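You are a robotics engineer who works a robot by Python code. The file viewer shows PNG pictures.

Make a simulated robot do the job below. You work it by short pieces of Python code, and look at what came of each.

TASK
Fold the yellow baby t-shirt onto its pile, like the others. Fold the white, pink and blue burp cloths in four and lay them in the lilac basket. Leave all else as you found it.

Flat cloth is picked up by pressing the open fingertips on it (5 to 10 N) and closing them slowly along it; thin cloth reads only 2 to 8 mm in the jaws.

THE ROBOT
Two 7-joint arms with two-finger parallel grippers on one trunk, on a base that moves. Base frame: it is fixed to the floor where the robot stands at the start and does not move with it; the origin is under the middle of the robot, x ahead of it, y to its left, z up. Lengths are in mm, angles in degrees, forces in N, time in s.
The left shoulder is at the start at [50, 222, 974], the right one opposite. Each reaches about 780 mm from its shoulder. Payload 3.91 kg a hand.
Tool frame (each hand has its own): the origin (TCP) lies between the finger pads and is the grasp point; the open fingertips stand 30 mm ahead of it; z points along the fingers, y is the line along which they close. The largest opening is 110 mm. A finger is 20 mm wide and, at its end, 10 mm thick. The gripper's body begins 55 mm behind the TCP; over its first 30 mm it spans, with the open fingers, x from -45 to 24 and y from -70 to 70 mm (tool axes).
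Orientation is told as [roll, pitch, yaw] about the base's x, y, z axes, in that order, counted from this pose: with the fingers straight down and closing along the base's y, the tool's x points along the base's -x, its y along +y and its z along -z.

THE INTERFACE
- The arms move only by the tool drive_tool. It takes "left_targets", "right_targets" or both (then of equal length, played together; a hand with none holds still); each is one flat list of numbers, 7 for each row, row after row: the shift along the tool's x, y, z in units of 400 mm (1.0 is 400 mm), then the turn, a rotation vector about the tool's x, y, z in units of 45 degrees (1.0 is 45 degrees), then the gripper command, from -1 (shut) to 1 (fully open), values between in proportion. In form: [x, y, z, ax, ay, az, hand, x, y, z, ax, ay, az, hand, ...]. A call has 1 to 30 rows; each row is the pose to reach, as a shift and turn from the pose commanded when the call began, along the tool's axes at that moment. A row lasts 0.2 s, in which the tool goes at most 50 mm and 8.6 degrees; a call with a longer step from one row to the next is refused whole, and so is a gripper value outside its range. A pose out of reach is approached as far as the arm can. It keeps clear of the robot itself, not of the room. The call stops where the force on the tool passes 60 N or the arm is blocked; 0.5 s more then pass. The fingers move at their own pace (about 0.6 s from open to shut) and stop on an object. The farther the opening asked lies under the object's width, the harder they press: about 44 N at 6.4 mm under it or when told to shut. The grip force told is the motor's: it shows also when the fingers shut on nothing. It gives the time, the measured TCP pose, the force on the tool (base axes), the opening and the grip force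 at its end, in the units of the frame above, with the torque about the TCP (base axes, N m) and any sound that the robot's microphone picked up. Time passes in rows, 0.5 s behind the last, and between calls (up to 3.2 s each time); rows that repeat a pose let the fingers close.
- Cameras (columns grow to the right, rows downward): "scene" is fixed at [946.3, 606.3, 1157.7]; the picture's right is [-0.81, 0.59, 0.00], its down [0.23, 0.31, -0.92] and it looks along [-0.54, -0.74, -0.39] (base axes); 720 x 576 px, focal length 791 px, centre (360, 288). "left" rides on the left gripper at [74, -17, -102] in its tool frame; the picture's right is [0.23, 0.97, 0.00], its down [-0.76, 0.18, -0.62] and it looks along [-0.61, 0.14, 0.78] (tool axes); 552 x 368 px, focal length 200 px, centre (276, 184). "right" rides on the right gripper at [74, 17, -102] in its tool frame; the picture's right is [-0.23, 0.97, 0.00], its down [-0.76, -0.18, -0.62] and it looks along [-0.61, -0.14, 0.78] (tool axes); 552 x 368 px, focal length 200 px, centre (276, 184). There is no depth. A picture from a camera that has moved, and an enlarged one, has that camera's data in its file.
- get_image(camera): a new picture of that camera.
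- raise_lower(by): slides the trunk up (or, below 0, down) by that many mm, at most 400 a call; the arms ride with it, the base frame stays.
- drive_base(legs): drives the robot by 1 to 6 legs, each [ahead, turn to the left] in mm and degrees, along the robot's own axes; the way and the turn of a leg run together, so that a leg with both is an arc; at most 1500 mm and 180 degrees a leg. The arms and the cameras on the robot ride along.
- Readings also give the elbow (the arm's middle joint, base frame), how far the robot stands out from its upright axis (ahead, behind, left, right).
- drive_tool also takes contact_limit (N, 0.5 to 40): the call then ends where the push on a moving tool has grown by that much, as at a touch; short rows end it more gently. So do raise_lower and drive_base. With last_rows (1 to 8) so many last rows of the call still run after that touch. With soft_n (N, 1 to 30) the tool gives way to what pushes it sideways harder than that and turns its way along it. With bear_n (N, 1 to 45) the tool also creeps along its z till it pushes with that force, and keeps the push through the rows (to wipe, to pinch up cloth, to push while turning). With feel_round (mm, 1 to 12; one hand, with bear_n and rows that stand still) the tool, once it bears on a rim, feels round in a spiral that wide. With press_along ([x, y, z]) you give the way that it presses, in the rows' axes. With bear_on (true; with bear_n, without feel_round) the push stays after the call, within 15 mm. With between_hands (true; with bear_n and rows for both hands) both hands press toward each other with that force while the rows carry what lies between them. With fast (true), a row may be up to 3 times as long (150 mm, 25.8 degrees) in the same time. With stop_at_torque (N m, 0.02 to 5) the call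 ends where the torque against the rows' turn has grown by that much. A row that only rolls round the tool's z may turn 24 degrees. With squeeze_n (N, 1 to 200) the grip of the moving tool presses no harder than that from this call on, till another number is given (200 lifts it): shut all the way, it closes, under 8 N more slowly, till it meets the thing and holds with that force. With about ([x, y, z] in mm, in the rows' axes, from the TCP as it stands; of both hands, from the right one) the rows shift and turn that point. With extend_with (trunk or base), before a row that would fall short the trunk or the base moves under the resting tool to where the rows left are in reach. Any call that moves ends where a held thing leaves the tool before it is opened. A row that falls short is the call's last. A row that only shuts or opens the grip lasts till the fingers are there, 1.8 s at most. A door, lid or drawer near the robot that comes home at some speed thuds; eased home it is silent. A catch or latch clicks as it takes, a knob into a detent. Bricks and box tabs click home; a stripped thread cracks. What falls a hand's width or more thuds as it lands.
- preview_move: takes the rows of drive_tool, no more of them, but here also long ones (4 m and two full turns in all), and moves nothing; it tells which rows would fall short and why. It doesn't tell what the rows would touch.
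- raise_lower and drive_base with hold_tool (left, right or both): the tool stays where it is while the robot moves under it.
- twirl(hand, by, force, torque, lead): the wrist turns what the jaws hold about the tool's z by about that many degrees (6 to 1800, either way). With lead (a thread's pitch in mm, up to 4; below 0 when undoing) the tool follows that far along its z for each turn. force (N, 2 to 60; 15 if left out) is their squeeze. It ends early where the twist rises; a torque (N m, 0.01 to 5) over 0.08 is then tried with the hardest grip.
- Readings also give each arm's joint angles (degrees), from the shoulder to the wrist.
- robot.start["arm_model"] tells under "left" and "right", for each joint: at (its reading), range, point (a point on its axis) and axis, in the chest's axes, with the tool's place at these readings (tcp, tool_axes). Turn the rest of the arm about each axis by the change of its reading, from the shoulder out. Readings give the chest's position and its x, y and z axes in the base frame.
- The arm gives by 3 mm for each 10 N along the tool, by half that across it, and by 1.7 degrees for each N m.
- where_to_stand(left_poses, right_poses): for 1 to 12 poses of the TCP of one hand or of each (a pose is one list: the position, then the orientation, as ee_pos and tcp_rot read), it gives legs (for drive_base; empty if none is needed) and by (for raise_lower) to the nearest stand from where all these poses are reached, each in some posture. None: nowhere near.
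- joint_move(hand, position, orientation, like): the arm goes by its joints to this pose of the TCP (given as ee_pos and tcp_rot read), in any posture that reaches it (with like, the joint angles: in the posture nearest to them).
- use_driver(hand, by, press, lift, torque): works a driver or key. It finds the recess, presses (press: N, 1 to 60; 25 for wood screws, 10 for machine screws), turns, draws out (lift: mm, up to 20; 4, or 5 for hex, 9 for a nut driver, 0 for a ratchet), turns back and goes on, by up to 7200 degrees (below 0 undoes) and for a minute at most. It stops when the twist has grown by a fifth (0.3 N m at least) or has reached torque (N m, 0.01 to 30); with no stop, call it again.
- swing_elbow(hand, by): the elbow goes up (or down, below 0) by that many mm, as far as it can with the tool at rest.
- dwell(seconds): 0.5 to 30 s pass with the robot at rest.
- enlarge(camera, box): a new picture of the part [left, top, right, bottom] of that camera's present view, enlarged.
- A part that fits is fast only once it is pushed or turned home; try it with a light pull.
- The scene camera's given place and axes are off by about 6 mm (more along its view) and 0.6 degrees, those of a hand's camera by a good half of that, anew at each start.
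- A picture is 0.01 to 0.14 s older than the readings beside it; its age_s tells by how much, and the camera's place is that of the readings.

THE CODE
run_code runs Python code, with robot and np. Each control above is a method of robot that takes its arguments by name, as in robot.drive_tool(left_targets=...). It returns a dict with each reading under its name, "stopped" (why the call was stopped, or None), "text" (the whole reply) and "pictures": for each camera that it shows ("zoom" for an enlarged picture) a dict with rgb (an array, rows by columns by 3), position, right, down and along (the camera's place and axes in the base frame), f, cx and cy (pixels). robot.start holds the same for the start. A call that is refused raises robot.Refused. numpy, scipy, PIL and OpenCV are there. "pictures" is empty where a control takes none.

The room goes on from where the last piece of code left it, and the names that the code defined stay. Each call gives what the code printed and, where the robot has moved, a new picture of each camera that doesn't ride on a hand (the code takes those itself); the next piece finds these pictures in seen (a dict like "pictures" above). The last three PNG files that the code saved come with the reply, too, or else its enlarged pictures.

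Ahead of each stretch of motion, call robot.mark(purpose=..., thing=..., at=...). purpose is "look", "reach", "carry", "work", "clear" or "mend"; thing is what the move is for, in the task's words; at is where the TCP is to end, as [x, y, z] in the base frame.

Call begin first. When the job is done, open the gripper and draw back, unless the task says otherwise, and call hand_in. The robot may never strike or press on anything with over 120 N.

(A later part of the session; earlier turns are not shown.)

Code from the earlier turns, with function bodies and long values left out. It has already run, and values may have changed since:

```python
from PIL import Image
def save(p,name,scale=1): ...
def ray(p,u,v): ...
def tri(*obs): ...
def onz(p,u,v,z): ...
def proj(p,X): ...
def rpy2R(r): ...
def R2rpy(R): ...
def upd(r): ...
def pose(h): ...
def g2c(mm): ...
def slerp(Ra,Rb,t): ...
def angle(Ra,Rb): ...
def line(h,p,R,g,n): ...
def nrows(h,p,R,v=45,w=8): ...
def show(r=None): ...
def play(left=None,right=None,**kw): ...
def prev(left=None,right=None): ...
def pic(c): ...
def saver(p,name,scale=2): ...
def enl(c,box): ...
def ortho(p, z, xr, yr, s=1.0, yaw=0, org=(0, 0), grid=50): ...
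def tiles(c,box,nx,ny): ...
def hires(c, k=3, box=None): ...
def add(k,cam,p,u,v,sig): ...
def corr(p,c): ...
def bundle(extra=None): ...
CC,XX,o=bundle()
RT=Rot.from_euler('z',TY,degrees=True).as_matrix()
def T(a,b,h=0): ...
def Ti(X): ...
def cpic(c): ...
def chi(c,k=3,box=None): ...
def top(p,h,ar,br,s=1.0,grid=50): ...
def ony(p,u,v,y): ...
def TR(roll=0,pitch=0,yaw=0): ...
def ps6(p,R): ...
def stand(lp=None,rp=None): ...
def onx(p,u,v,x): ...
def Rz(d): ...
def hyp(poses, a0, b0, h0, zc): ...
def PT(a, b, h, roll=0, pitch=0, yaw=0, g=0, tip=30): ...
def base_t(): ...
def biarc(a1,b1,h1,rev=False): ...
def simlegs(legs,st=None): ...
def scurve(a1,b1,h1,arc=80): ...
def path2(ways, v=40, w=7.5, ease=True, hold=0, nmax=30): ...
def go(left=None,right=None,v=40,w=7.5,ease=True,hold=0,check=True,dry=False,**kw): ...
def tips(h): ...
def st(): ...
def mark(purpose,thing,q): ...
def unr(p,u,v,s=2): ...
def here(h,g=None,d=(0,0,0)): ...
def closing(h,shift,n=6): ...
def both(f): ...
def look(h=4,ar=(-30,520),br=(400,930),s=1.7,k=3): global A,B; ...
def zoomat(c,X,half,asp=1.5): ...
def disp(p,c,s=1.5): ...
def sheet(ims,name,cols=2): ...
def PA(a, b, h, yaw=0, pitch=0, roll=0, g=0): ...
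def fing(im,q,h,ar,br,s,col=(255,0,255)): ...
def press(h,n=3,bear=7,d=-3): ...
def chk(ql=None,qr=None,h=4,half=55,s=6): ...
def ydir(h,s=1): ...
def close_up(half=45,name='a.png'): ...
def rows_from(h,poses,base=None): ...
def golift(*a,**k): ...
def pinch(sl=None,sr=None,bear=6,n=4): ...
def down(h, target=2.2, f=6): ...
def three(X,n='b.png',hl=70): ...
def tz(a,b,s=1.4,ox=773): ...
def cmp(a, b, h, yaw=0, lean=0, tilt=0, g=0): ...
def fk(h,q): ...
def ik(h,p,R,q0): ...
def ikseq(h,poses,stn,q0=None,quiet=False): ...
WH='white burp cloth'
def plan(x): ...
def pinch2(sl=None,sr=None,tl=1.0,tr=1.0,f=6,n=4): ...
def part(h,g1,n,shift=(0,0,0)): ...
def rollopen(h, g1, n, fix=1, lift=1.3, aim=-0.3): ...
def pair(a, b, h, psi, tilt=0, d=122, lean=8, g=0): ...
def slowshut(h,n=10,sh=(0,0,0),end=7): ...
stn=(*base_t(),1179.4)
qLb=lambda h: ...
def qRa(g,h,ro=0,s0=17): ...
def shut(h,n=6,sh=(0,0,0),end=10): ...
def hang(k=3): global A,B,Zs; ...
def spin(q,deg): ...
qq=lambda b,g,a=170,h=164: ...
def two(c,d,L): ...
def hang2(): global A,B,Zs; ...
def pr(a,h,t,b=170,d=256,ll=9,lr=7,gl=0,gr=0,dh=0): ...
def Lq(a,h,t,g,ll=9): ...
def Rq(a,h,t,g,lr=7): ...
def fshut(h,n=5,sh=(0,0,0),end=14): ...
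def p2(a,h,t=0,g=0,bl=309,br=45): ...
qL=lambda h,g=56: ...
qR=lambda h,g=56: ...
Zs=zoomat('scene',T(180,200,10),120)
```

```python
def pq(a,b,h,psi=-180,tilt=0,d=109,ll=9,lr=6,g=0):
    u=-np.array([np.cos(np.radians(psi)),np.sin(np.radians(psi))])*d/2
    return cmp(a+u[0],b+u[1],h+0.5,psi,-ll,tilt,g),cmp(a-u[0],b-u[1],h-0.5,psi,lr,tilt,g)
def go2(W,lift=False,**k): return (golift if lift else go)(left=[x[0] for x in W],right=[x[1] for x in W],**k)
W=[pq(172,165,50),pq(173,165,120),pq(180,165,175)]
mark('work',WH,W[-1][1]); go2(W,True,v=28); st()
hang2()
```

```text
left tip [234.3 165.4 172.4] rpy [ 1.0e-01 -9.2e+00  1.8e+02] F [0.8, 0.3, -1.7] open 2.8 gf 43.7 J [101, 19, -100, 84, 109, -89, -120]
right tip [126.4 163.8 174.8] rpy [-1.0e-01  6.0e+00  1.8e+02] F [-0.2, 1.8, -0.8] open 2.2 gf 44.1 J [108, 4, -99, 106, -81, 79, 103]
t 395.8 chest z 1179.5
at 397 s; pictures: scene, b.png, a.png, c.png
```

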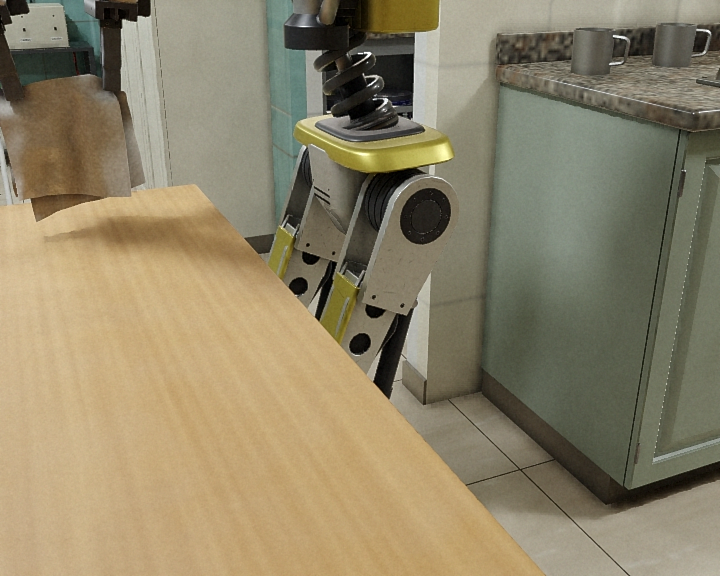

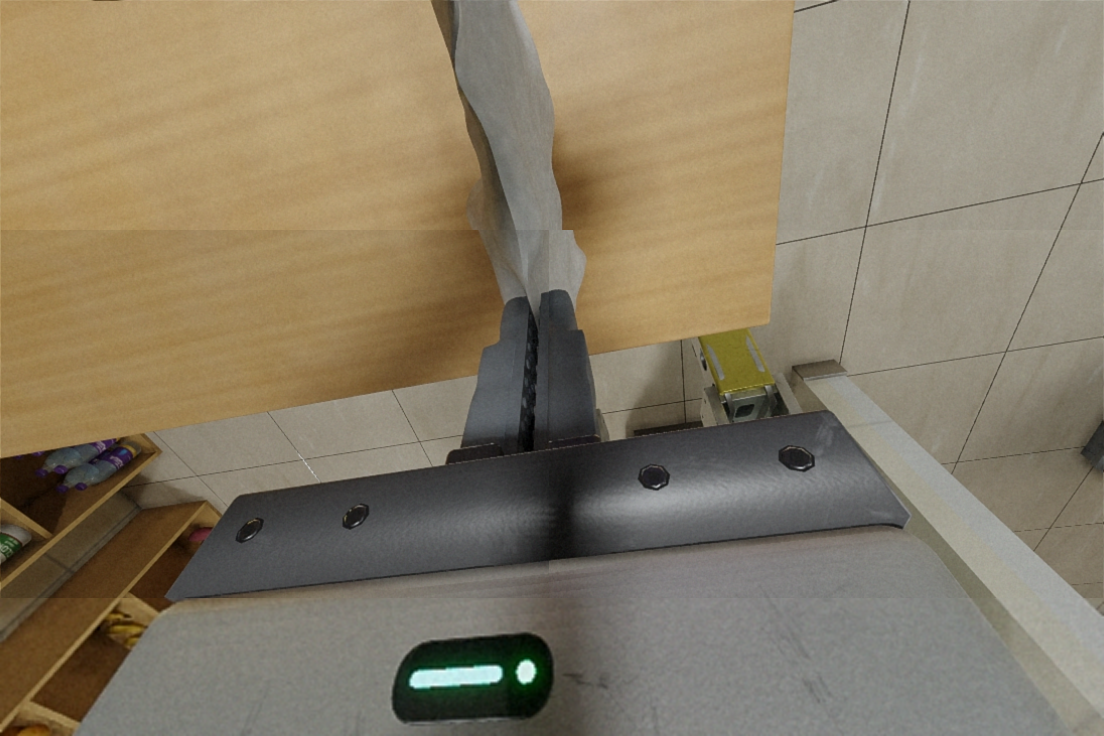

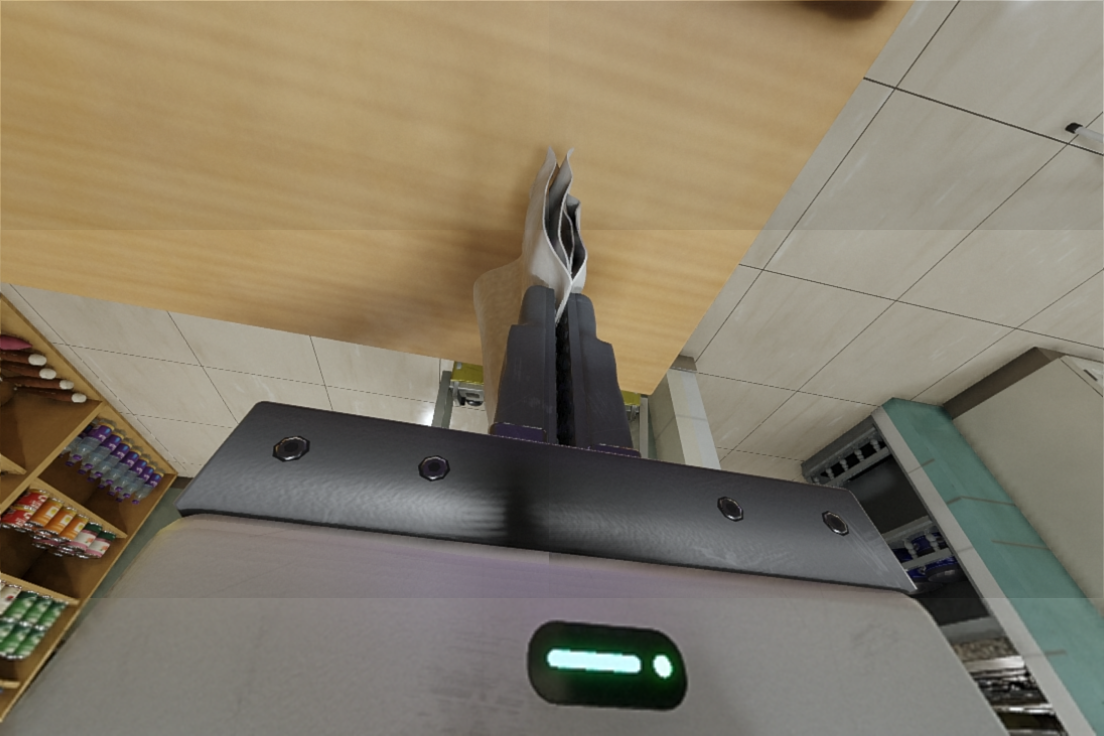

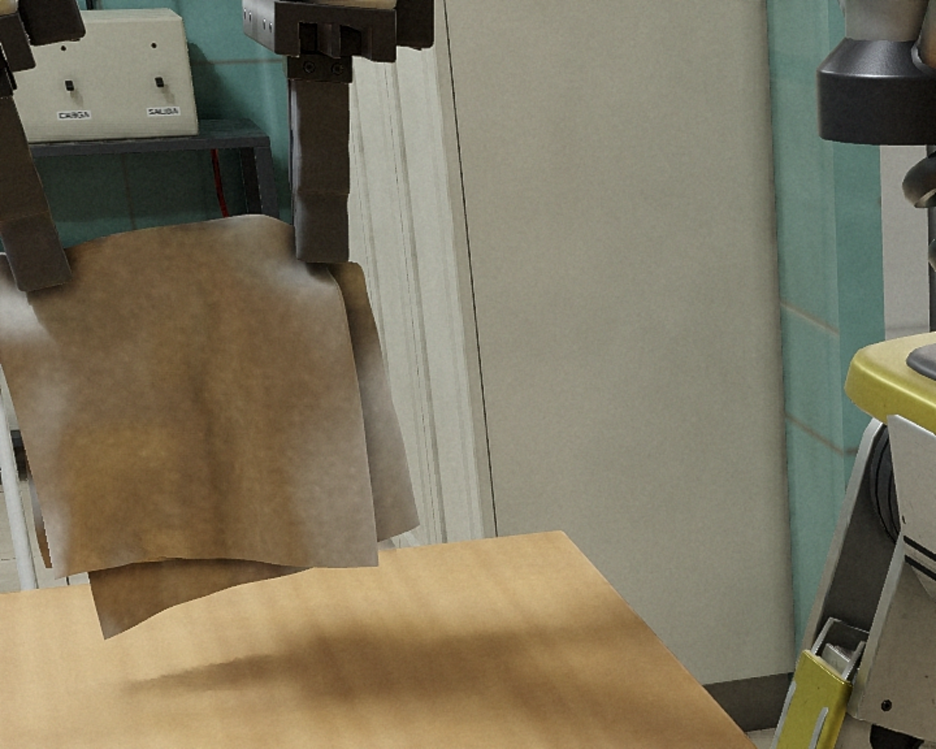

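```python
Z=corr(enl('left',[225,60,345,170]),CC['left']); Image.fromarray(Z['rgb']).resize((1200,1100),Image.LANCZOS).save('a.png')
Z2=corr(enl('scene',[0,60,200,230]),CC['scene']); Image.fromarray(disp(Z2,'scene',1.6)).save('c.png')
for uv in [(105,639),(55,578),(378,566),(419,526),(48,567)]:
    o,d=ray(Zs,uv[0]/1.3,uv[1]/1.3); print(uv,[Ti(o+d*((bb-Ti(o)[1])/(RT.T@d)[1])).round() for bb in (155,175)])
```

```text
(105, 639) [array([236., 155.,  19.]), array([237., 175.,  25.])]
(55, 578) [array([252., 155.,  48.]), array([252., 175.,  54.])]
(378, 566) [array([118., 155.,  37.]), array([120., 175.,  43.])]
(419, 526) [array([ 98., 155.,  54.]), array([101., 175.,  59.])]
(48, 567) [array([254., 155.,  54.]), array([254., 175.,  59.])]
at 397 s; pictures: a.png, c.png
```

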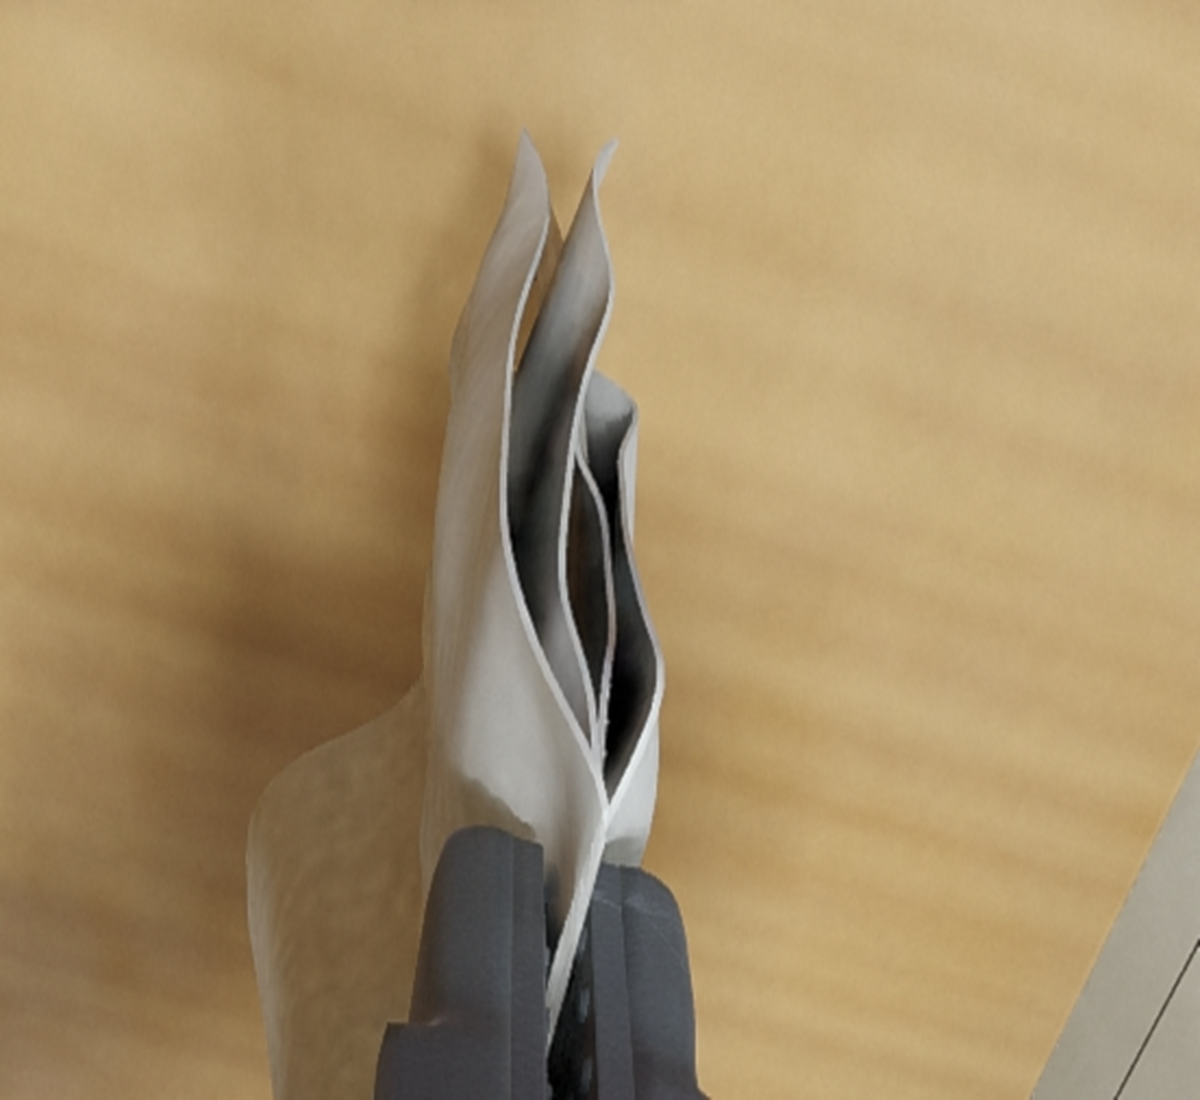

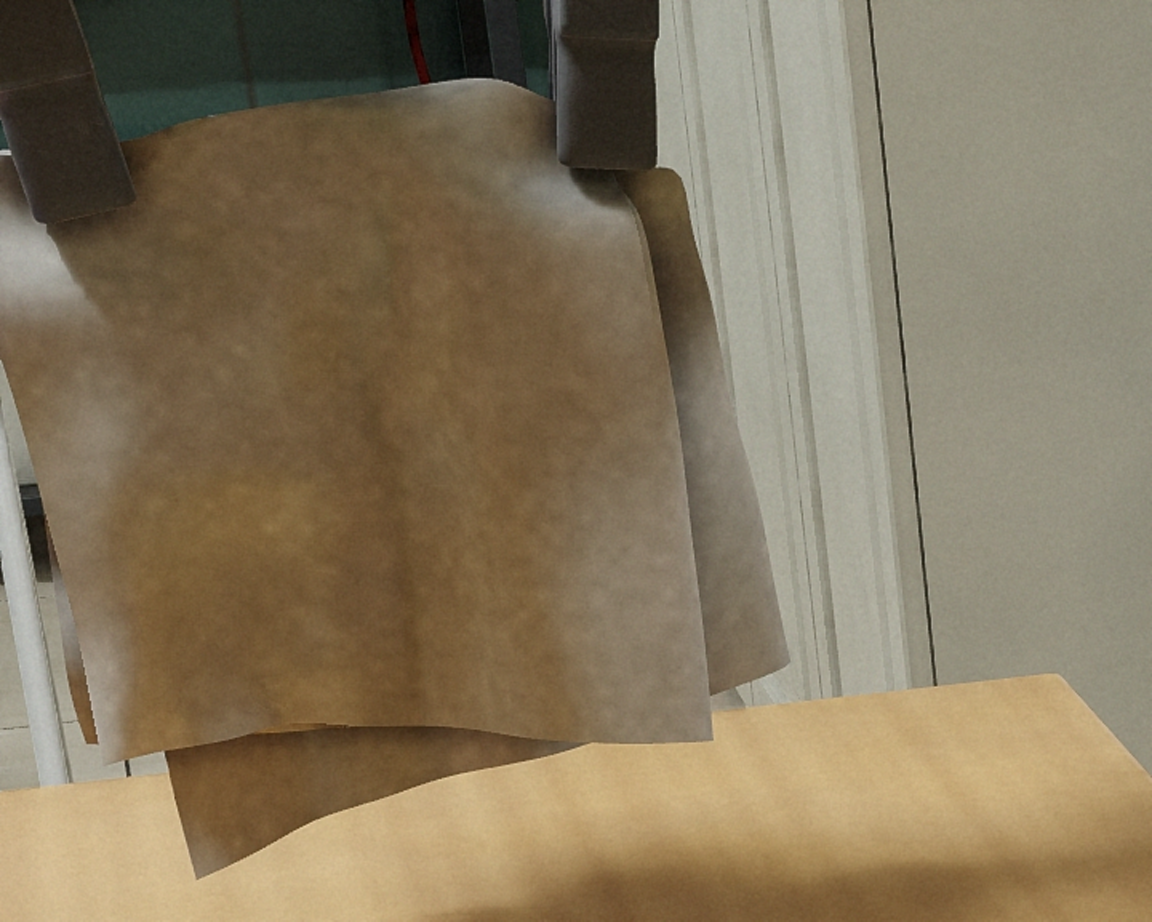

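```python
W1=[pq(225,175,235,-165,5),pq(320,160,254,-130,18),pq(445,142,250,-97,39),pq(515,140,225,-90,48),pq(526,142,180,-90,48)]
W2=[pq(523,142,150,-90,46),pq(502,142,122,-90,42),pq(470,142,92,-90,36),pq(436,142,58,-90,28),pq(411,142,29,-90,18),pq(397,142,15,-90,10)]
ikseq('left',[x[0] for x in W1+W2],stn,quiet=True); ikseq('right',[x[1] for x in W1+W2],stn,quiet=True)
mark('carry',WH,W2[-1][1]); go2(W1+W2,v=30,w=6); st()
A=chi('left',3); B=chi('right',2)
Image.fromarray(top(A,8,(330,590),(10,270),3.5,50)).save('a.png'); close_up(75,'b.png')
```

```text
left tip [397.2 196.9  18.2] rpy [ 10.4  -8.9 -91.8] F [1.6, 0.0, 2.7] open 2.8 gf 43.9 J [82, 12, -105, 50, 97, -59, -56]
right tip [396.1  88.7  16.5] rpy [ 10.2   6.1 -88.9] F [0.7, -0.5, 5.2] open 2.5 gf 43.9 J [81, 5, -103, 47, -91, 63, -44]
t 404.8 chest z 1179.5
at 405 s; pictures: scene, a.png, b.png
```

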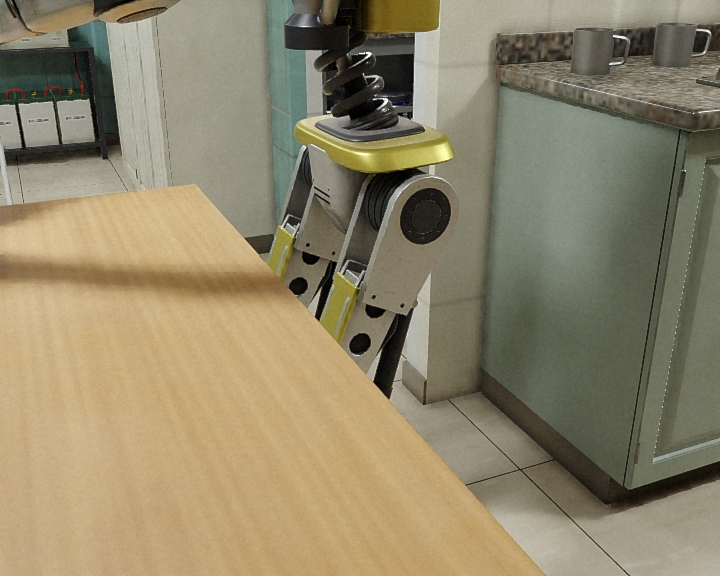

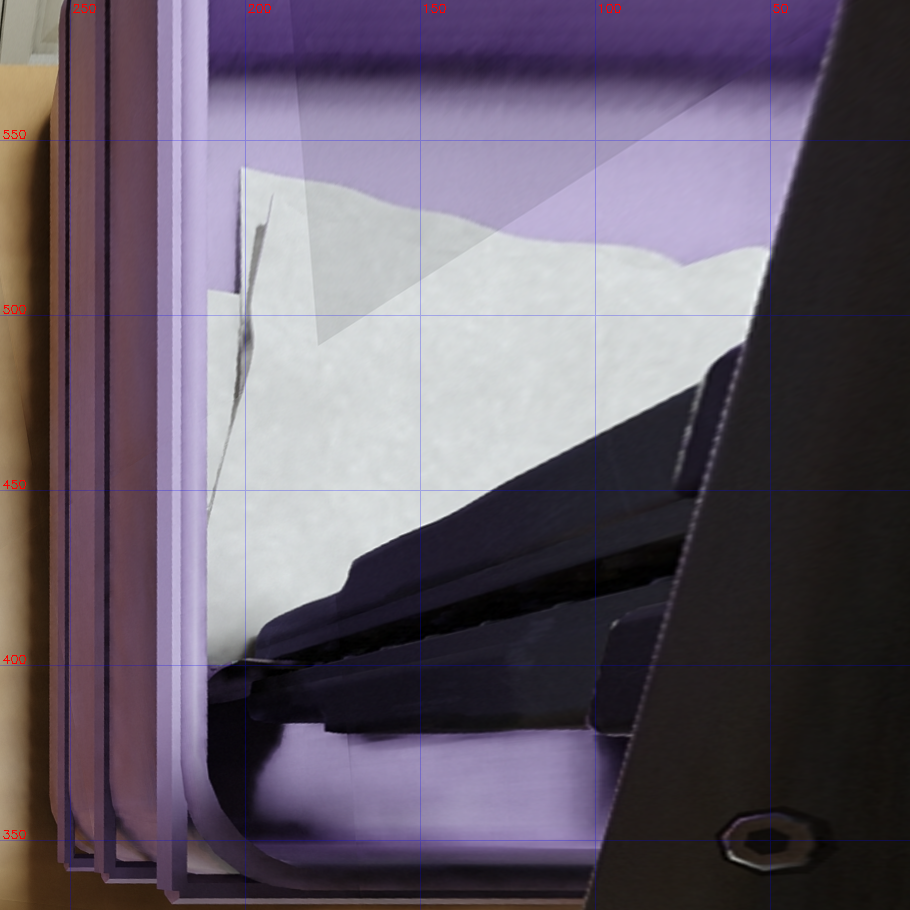

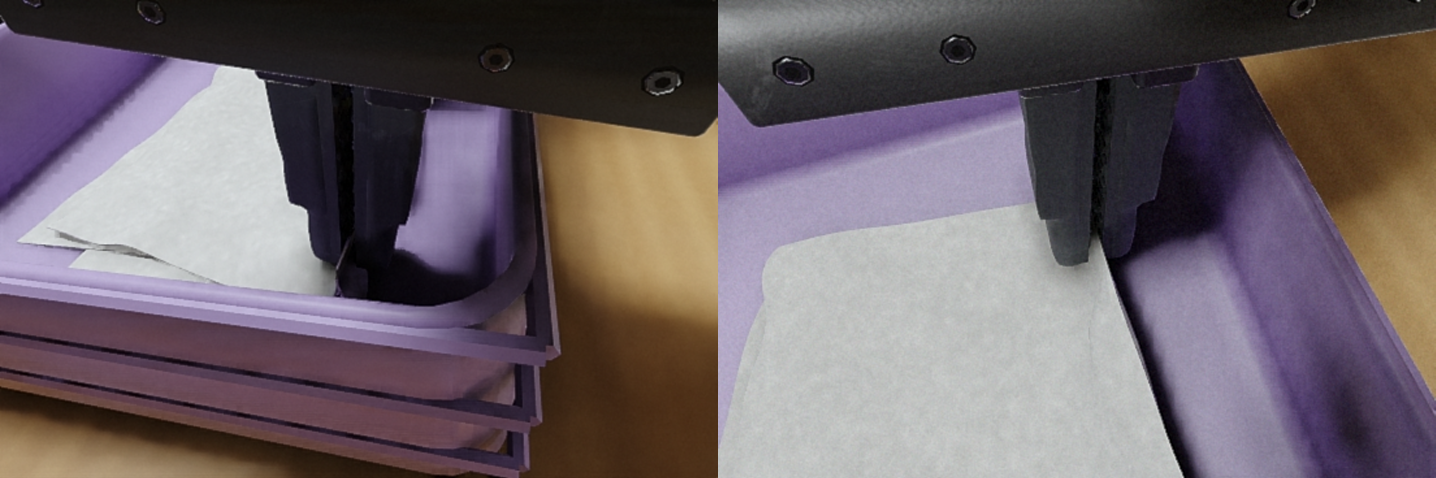

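```python
W=[pq(396,142,18,-90,8,g=12),pq(392,142,21,-90,6,g=24),pq(388,142,30,-90,4,g=30),pq(386,142,48,-90,3,g=32),pq(384,142,75,-90,3,g=34)]
mark('clear',WH,W[-1][1]); play(left=[x[0] for x in W],right=[x[1] for x in W]); st()
PK='pink burp cloth'; BLU='blue burp cloth'
LW=[PA(385,270,150,-70,-8,4,45),PA(390,430,190,-25,-6,0,54),PA(400,530,170,0,-8,0,54)]
RW=[PA(375,90,140,-75,4,2,45),PA(355,95,195,-40,-2,0,54),PA(340,100,215,-15,-6,0,60)]
mark('reach',PK,LW[-1]); go(left=LW,right=RW); st()
A=chi('left',3); B=chi('right',3)
Image.fromarray(top(B,8,(330,590),(10,270),3.5,50)).save('b.png')
Z=zoomat('left',T(500,615,15),110); Image.fromarray(disp(Z,'left',2.4)).save('a.png')
Image.fromarray(top(A,10,(400,600),(490,750),4,50)).save('c.png')
```

```text
left tip [383.6 197.2  73.5] rpy [  2.7  -8.9 -90.4] F [1.1, 0.3, -0.7] open 33.8 gf 0.1 J [87, 12, -100, 49, 101, -73, -58]
right tip [384.2  87.1  72.8] rpy [  3.    5.8 -90. ] F [-0.6, 0.4, 1.8] open 34.4 gf 0.0 J [86, 4, -99, 45, -84, 75, -46]
t 406.7 chest z 1179.2
left tip [399.6 529.6 168.8] rpy [-0.2 -8.   0.2] F [-0.1, -0.2, -1.6] open 53.6 gf 0.0 J [96, 33, -104, 28, 103, -82, -8]
right tip [341.   99.6 215.1] rpy [  0.1  -5.7 -14.7] F [0.1, -0.6, -0.1] open 59.5 gf 0.1 J [102, 6, -95, 61, -83, 91, -108]
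t 410.1 chest z 1178.9
at 410 s; pictures: scene, b.png, a.png, c.png
```

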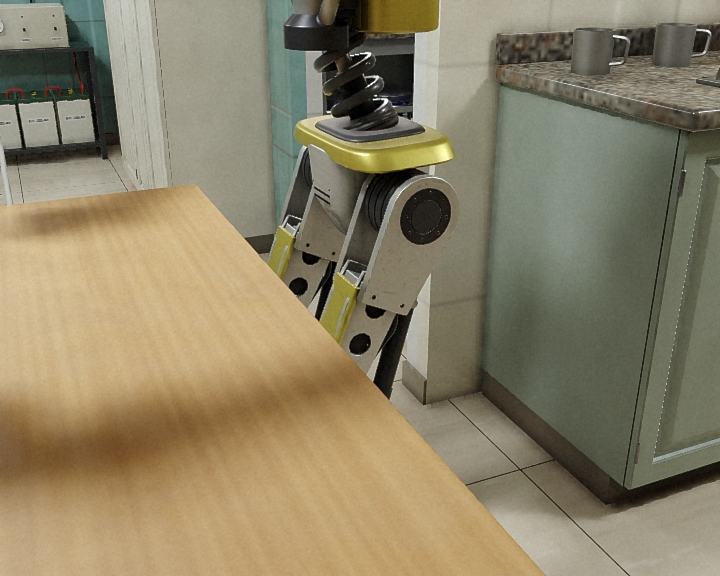

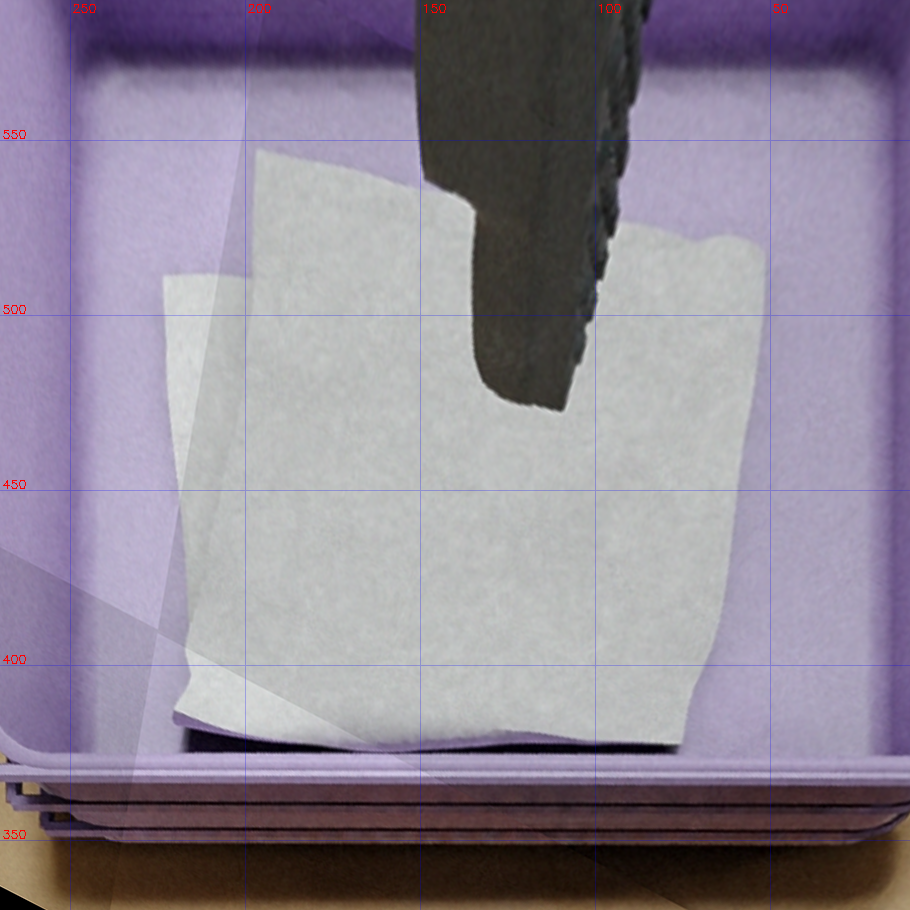

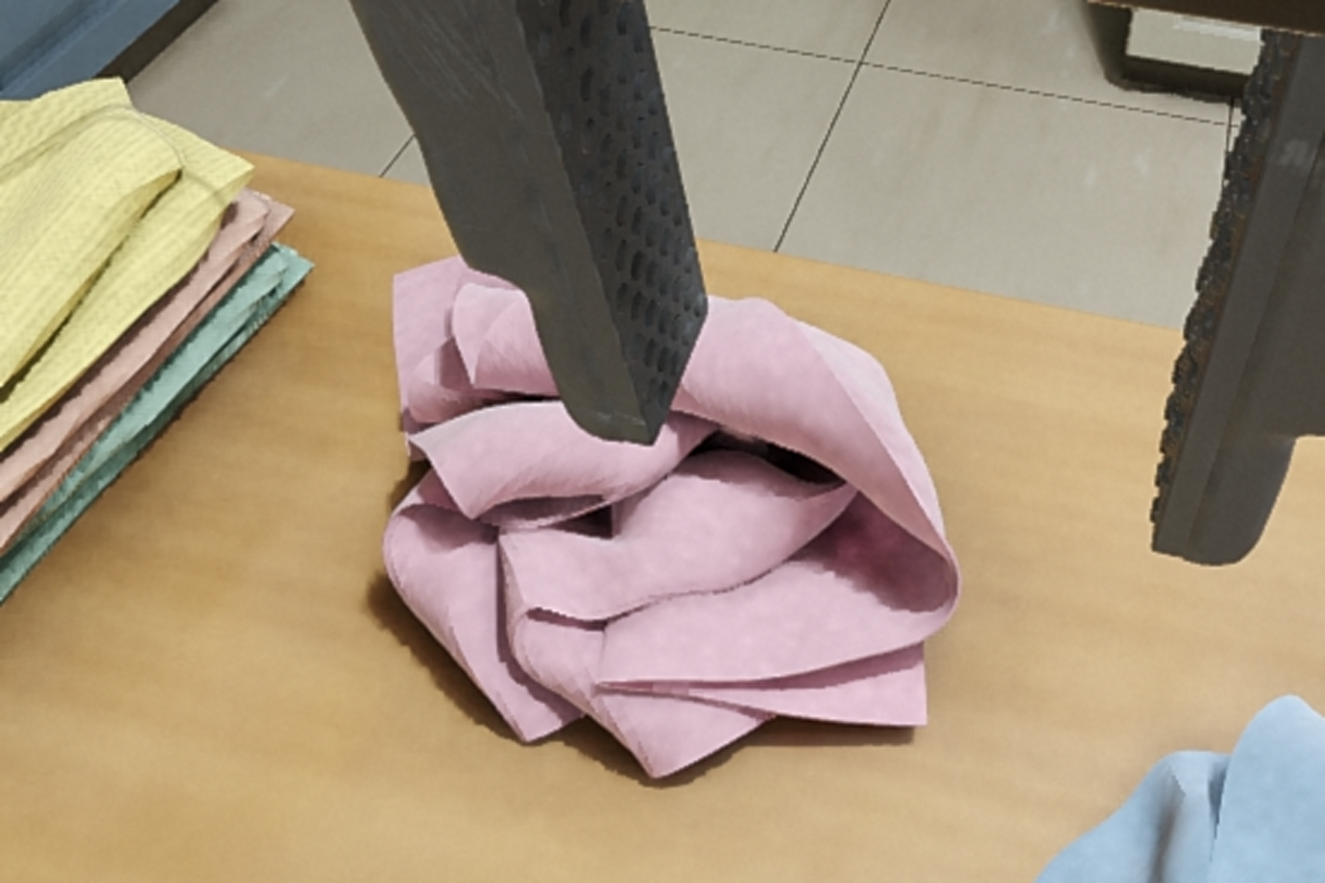

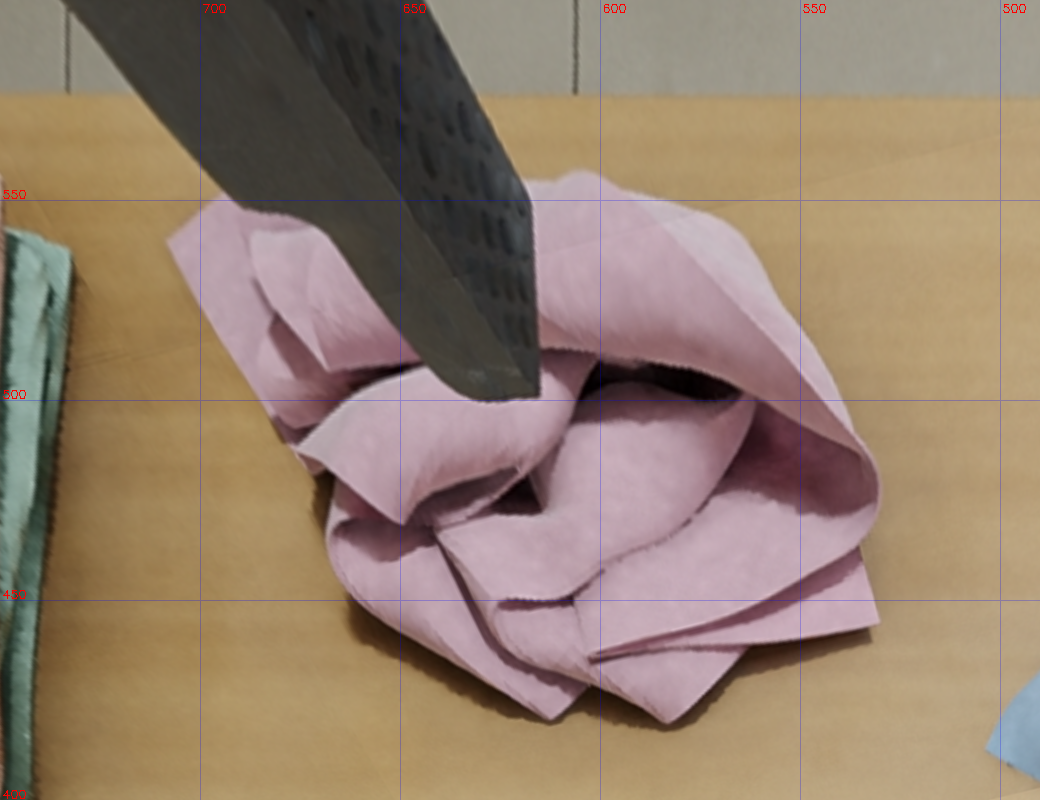

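```python
A_pk0=A
LW=[PA(412,545,100,0,-22,0,50),PA(425,550,42,0,-34,0,46)]
ikseq('left',LW+[PA(450,552,7,0,-35,0,46)],stn)
mark('reach',PK,PA(450,552,7,0,-35,0,46)); go(left=LW); st()
Z=zoomat('left',T(455,565,10),55); Image.fromarray(disp(Z,'left',2.4)).save('a.png')
Image.fromarray(top(Z,4,(410,500),(500,630),7,10)).save('c.png')
```

```text
left 0 [412. 545. 100.] [ 87  45 -97  48  95 -59  -1] 
  left 1 [425. 550.  42.] [ 76  49 -93  52  90 -39   2] 
  left 2 [450. 552.   7.] [ 70  38 -85  33  95 -38 -13] 
left tip [424.9 549.7  42.7] rpy [  0.3 -34.1  -0.1] F [-0.3, 1.0, -2.4] open 47.7 gf 0.1 J [82, 49, -105, 54, 96, -35, 3]
right tip [340.9  99.7 214.8] rpy [  0.1  -5.7 -14.8] F [0.6, -1.0, 1.4] open 59.5 gf 0.1 J [102, 6, -95, 61, -84, 91, -108]
t 411.6 chest z 1178.8
at 412 s; pictures: scene, a.png, c.png
```

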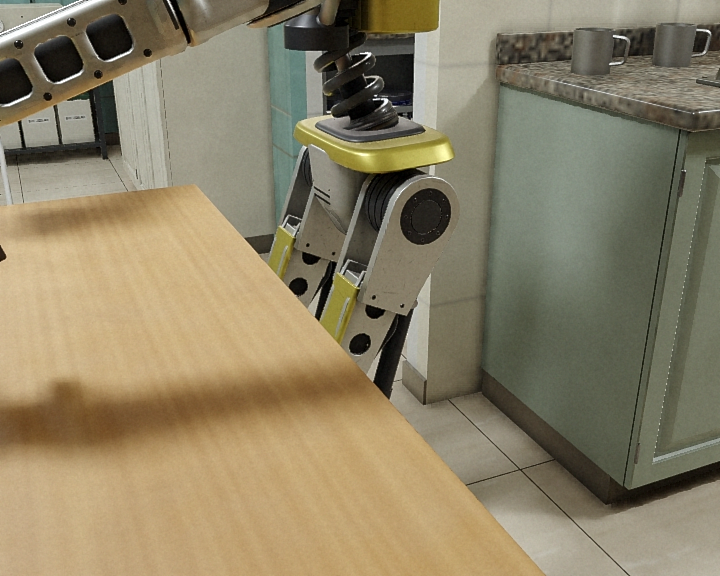

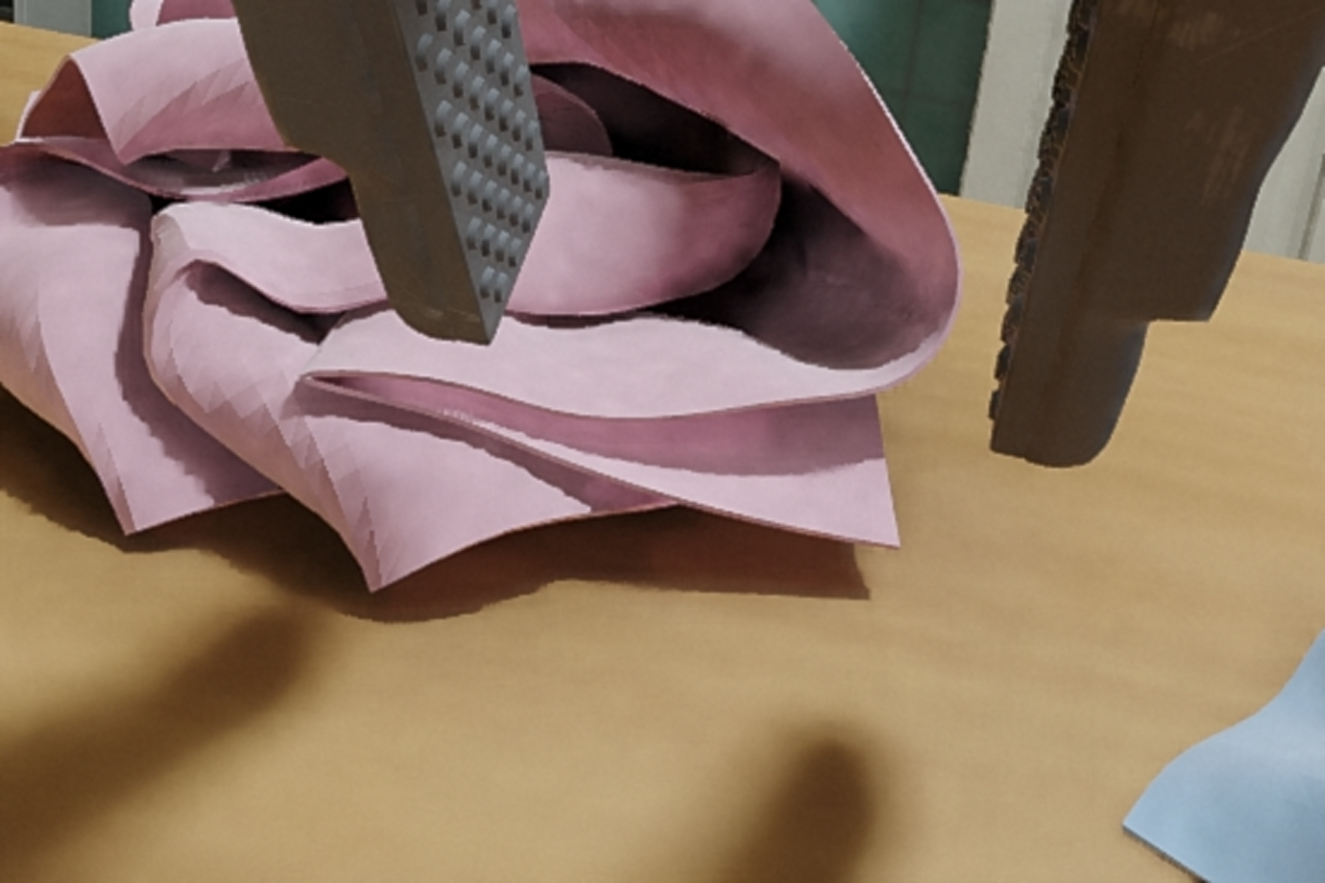

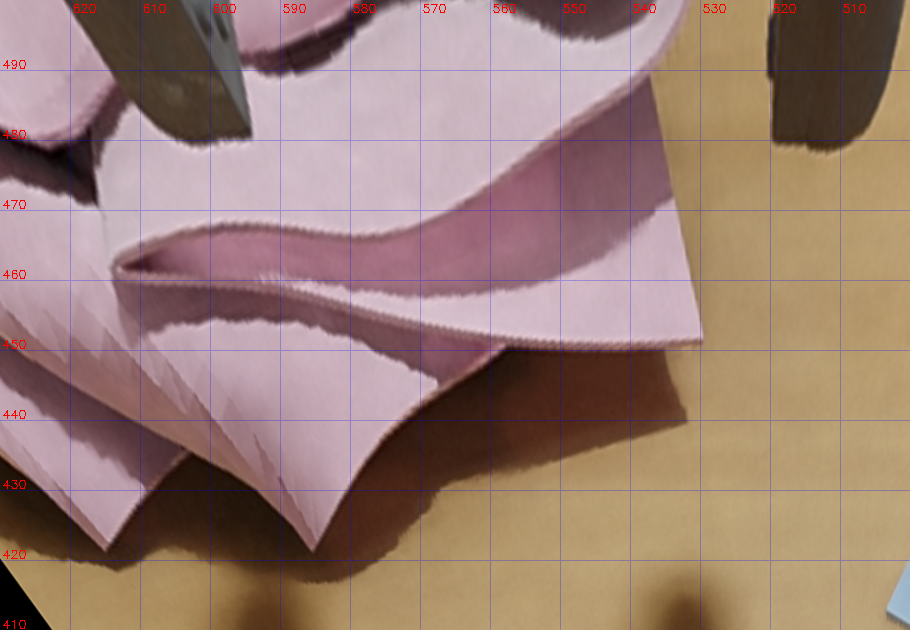

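```python
Z1=Z
def curve3(p1,pts1,p2,pts2):
    # match each point of one traced edge with the nearest ray of the other trace
    P=np.array(pts2,float); s=np.linspace(0,len(P)-1,300); D=np.stack([np.interp(s,np.arange(len(P)),P[:,i]) for i in(0,1)],1); out=[]
    for u in pts1:
        best=min((tri((p1,*u),(p2,*d)) for d in D),key=lambda t:t[1][0]); out.append(Ti(best[0])); print(np.round(u),Ti(best[0]).round(),best[1])
    return out
im=A_pk0['rgb']; u,v=proj(A_pk0,T(480,570,25)); x0,y0=int(u-120),int(v-100); print(x0,y0)
Image.fromarray(im[y0:y0+200,x0:x0+240]).resize((1200,1000),Image.LANCZOS).save('b.png')
Zw=zoomat('left',T(480,580,25),75); Image.fromarray(disp(Zw,'left',2.4)).save('a.png')
```

```text
764 328
at 412 s; pictures: b.png, a.png
```

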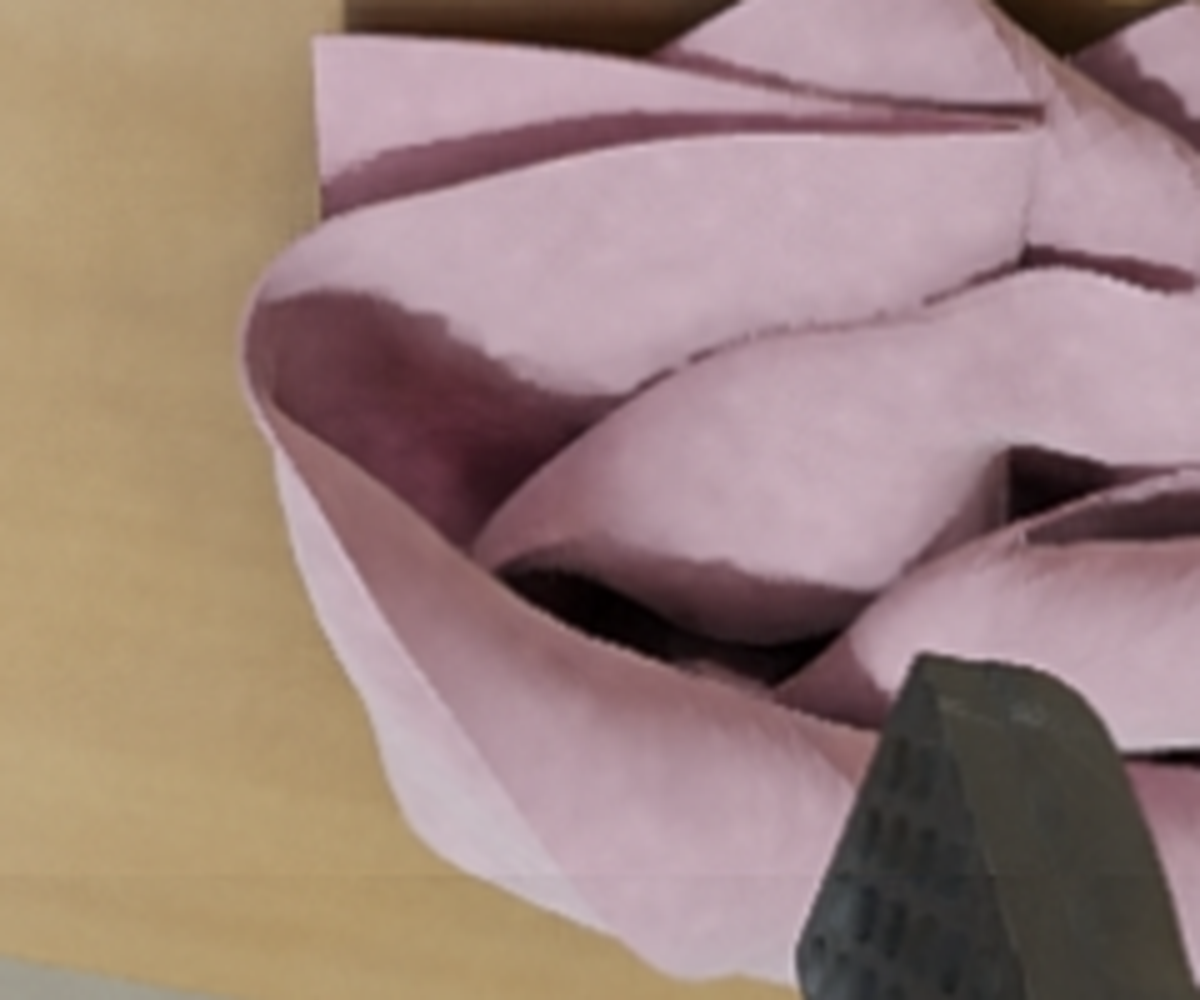

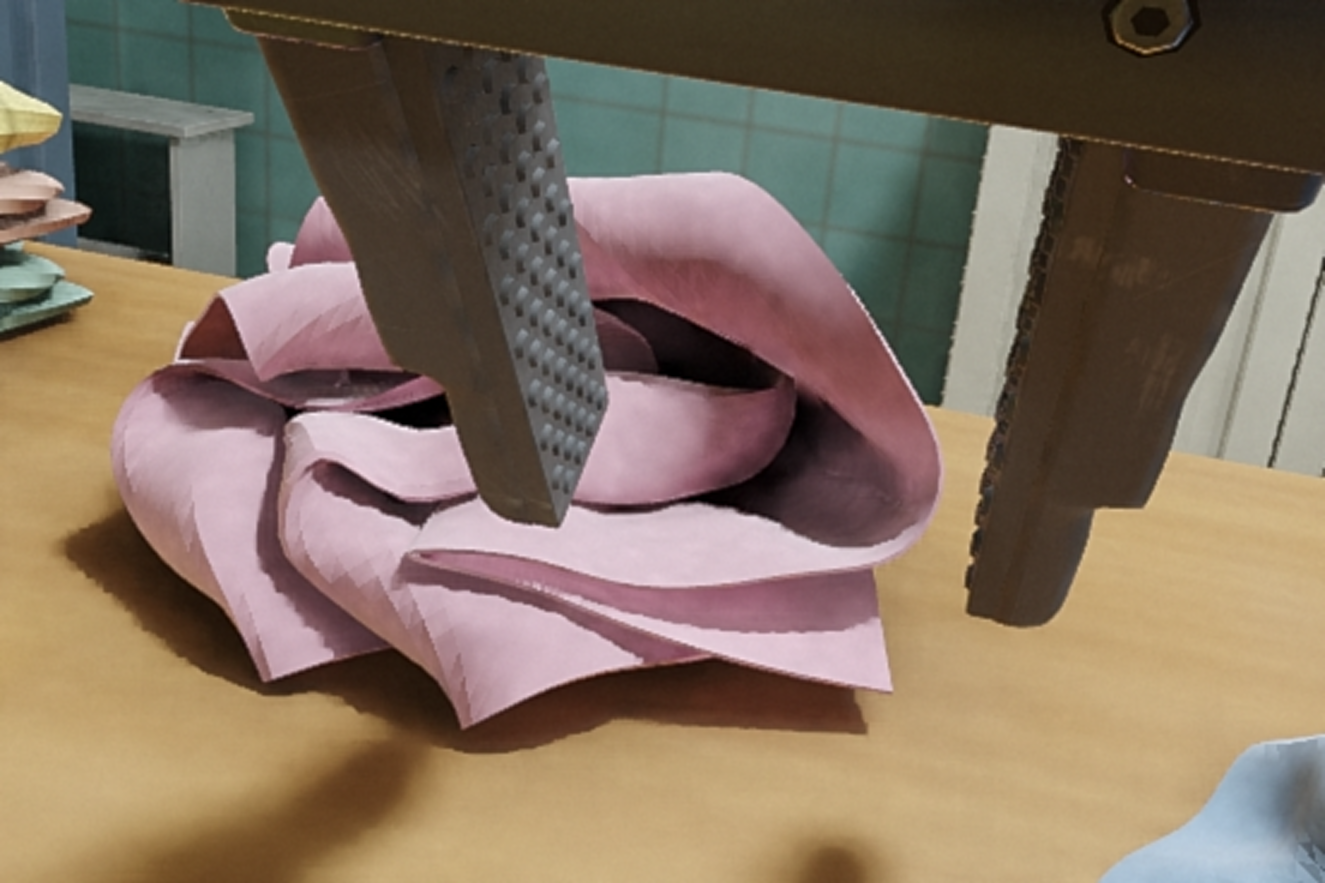

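```python
f0=lambda u,v:(764+u/5,328+v/5); f1=lambda u,v:unr(Zw,u,v,2.4)
X,e=tri((A_pk0,*f0(313,37)),(Zw,*f1(892,691))); print('corner',Ti(X),e)
X,e=tri((A_pk0,*f0(1043,115)),(Zw,*f1(412,556))); print('fold',Ti(X),e)
t0=[(700,135),(560,155),(420,190),(320,220),(265,272),(242,345),(255,400),(280,450),(330,530),(420,670),(520,820),(590,925)]
t1=[(660,587),(780,578),(870,566),(915,542),(937,500),(940,455),(925,410),(890,345),(845,280),(800,220),(760,185)]
out=curve3(Zw,[f1(*u) for u in t1],A_pk0,[f0(*u) for u in t0])
```

```text
corner [445.2 529.9   8.4] [0.3, 0.3]
fold [428.5 597.6  24.1] [0.5, 0.5]
[277. 123.] [442. 565.  19.] [0.0, 0.0]
[227. 127.] [449. 549.  21.] [0.0, 0.0]
[190. 132.] [456. 536.  22.] [0.0, 0.0]
[171. 142.] [462. 530.  24.] [0.0, 0.0]
[162. 160.] [457. 528.  35.] [0.5, 0.5]
[160. 178.] [450. 529.  44.] [0.0, 0.0]
[167. 197.] [467. 532.  44.] [0.0, 0.0]
[181. 224.] [472. 539.  52.] [0.0, 0.0]
[200. 251.] [419. 542.  76.] [0.1, 0.1]
[219. 276.] [412. 547.  83.] [0.1, 0.1]
[235. 291.] [408. 551.  87.] [0.0, 0.0]
at 412 s; pictures: none, as the robot has not moved
```

```python
LW=[PA(440,537,52,0,-44,0,32),PA(462,533,44,2,-50,0,26),PA(482,533,34,4,-50,0,24)]
ikseq('left',LW,stn)
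mark('reach',PK,LW[-1]); go(left=LW,v=16,w=6); st()
Z=zoomat('left',T(470,545,30),55); Image.fromarray(disp(Z,'left',2)).save('a.png')
```

```text
left 0 [440. 537.  52.] [ 77  51 -99  59  84 -26  12] 
  left 1 [462. 533.  44.] [ 72  48 -95  55  73 -19  20] 
  left 2 [482. 533.  34.] [ 70  41 -90  45  77 -20  15] 
left tip [483.  533.6  34.4] rpy [ -0.3 -50.1   4.2] F [0.4, 0.0, -2.8] open 25.7 gf 0.0 J [76, 41, -108, 46, 88, -14, 17]
right tip [340.8  99.8 214.8] rpy [  0.   -5.7 -14.8] F [0.1, -0.2, 0.5] open 59.5 gf 0.0 J [102, 6, -95, 61, -84, 91, -108]
t 413.1 chest z 1179.7
at 413 s; pictures: scene, a.png
```

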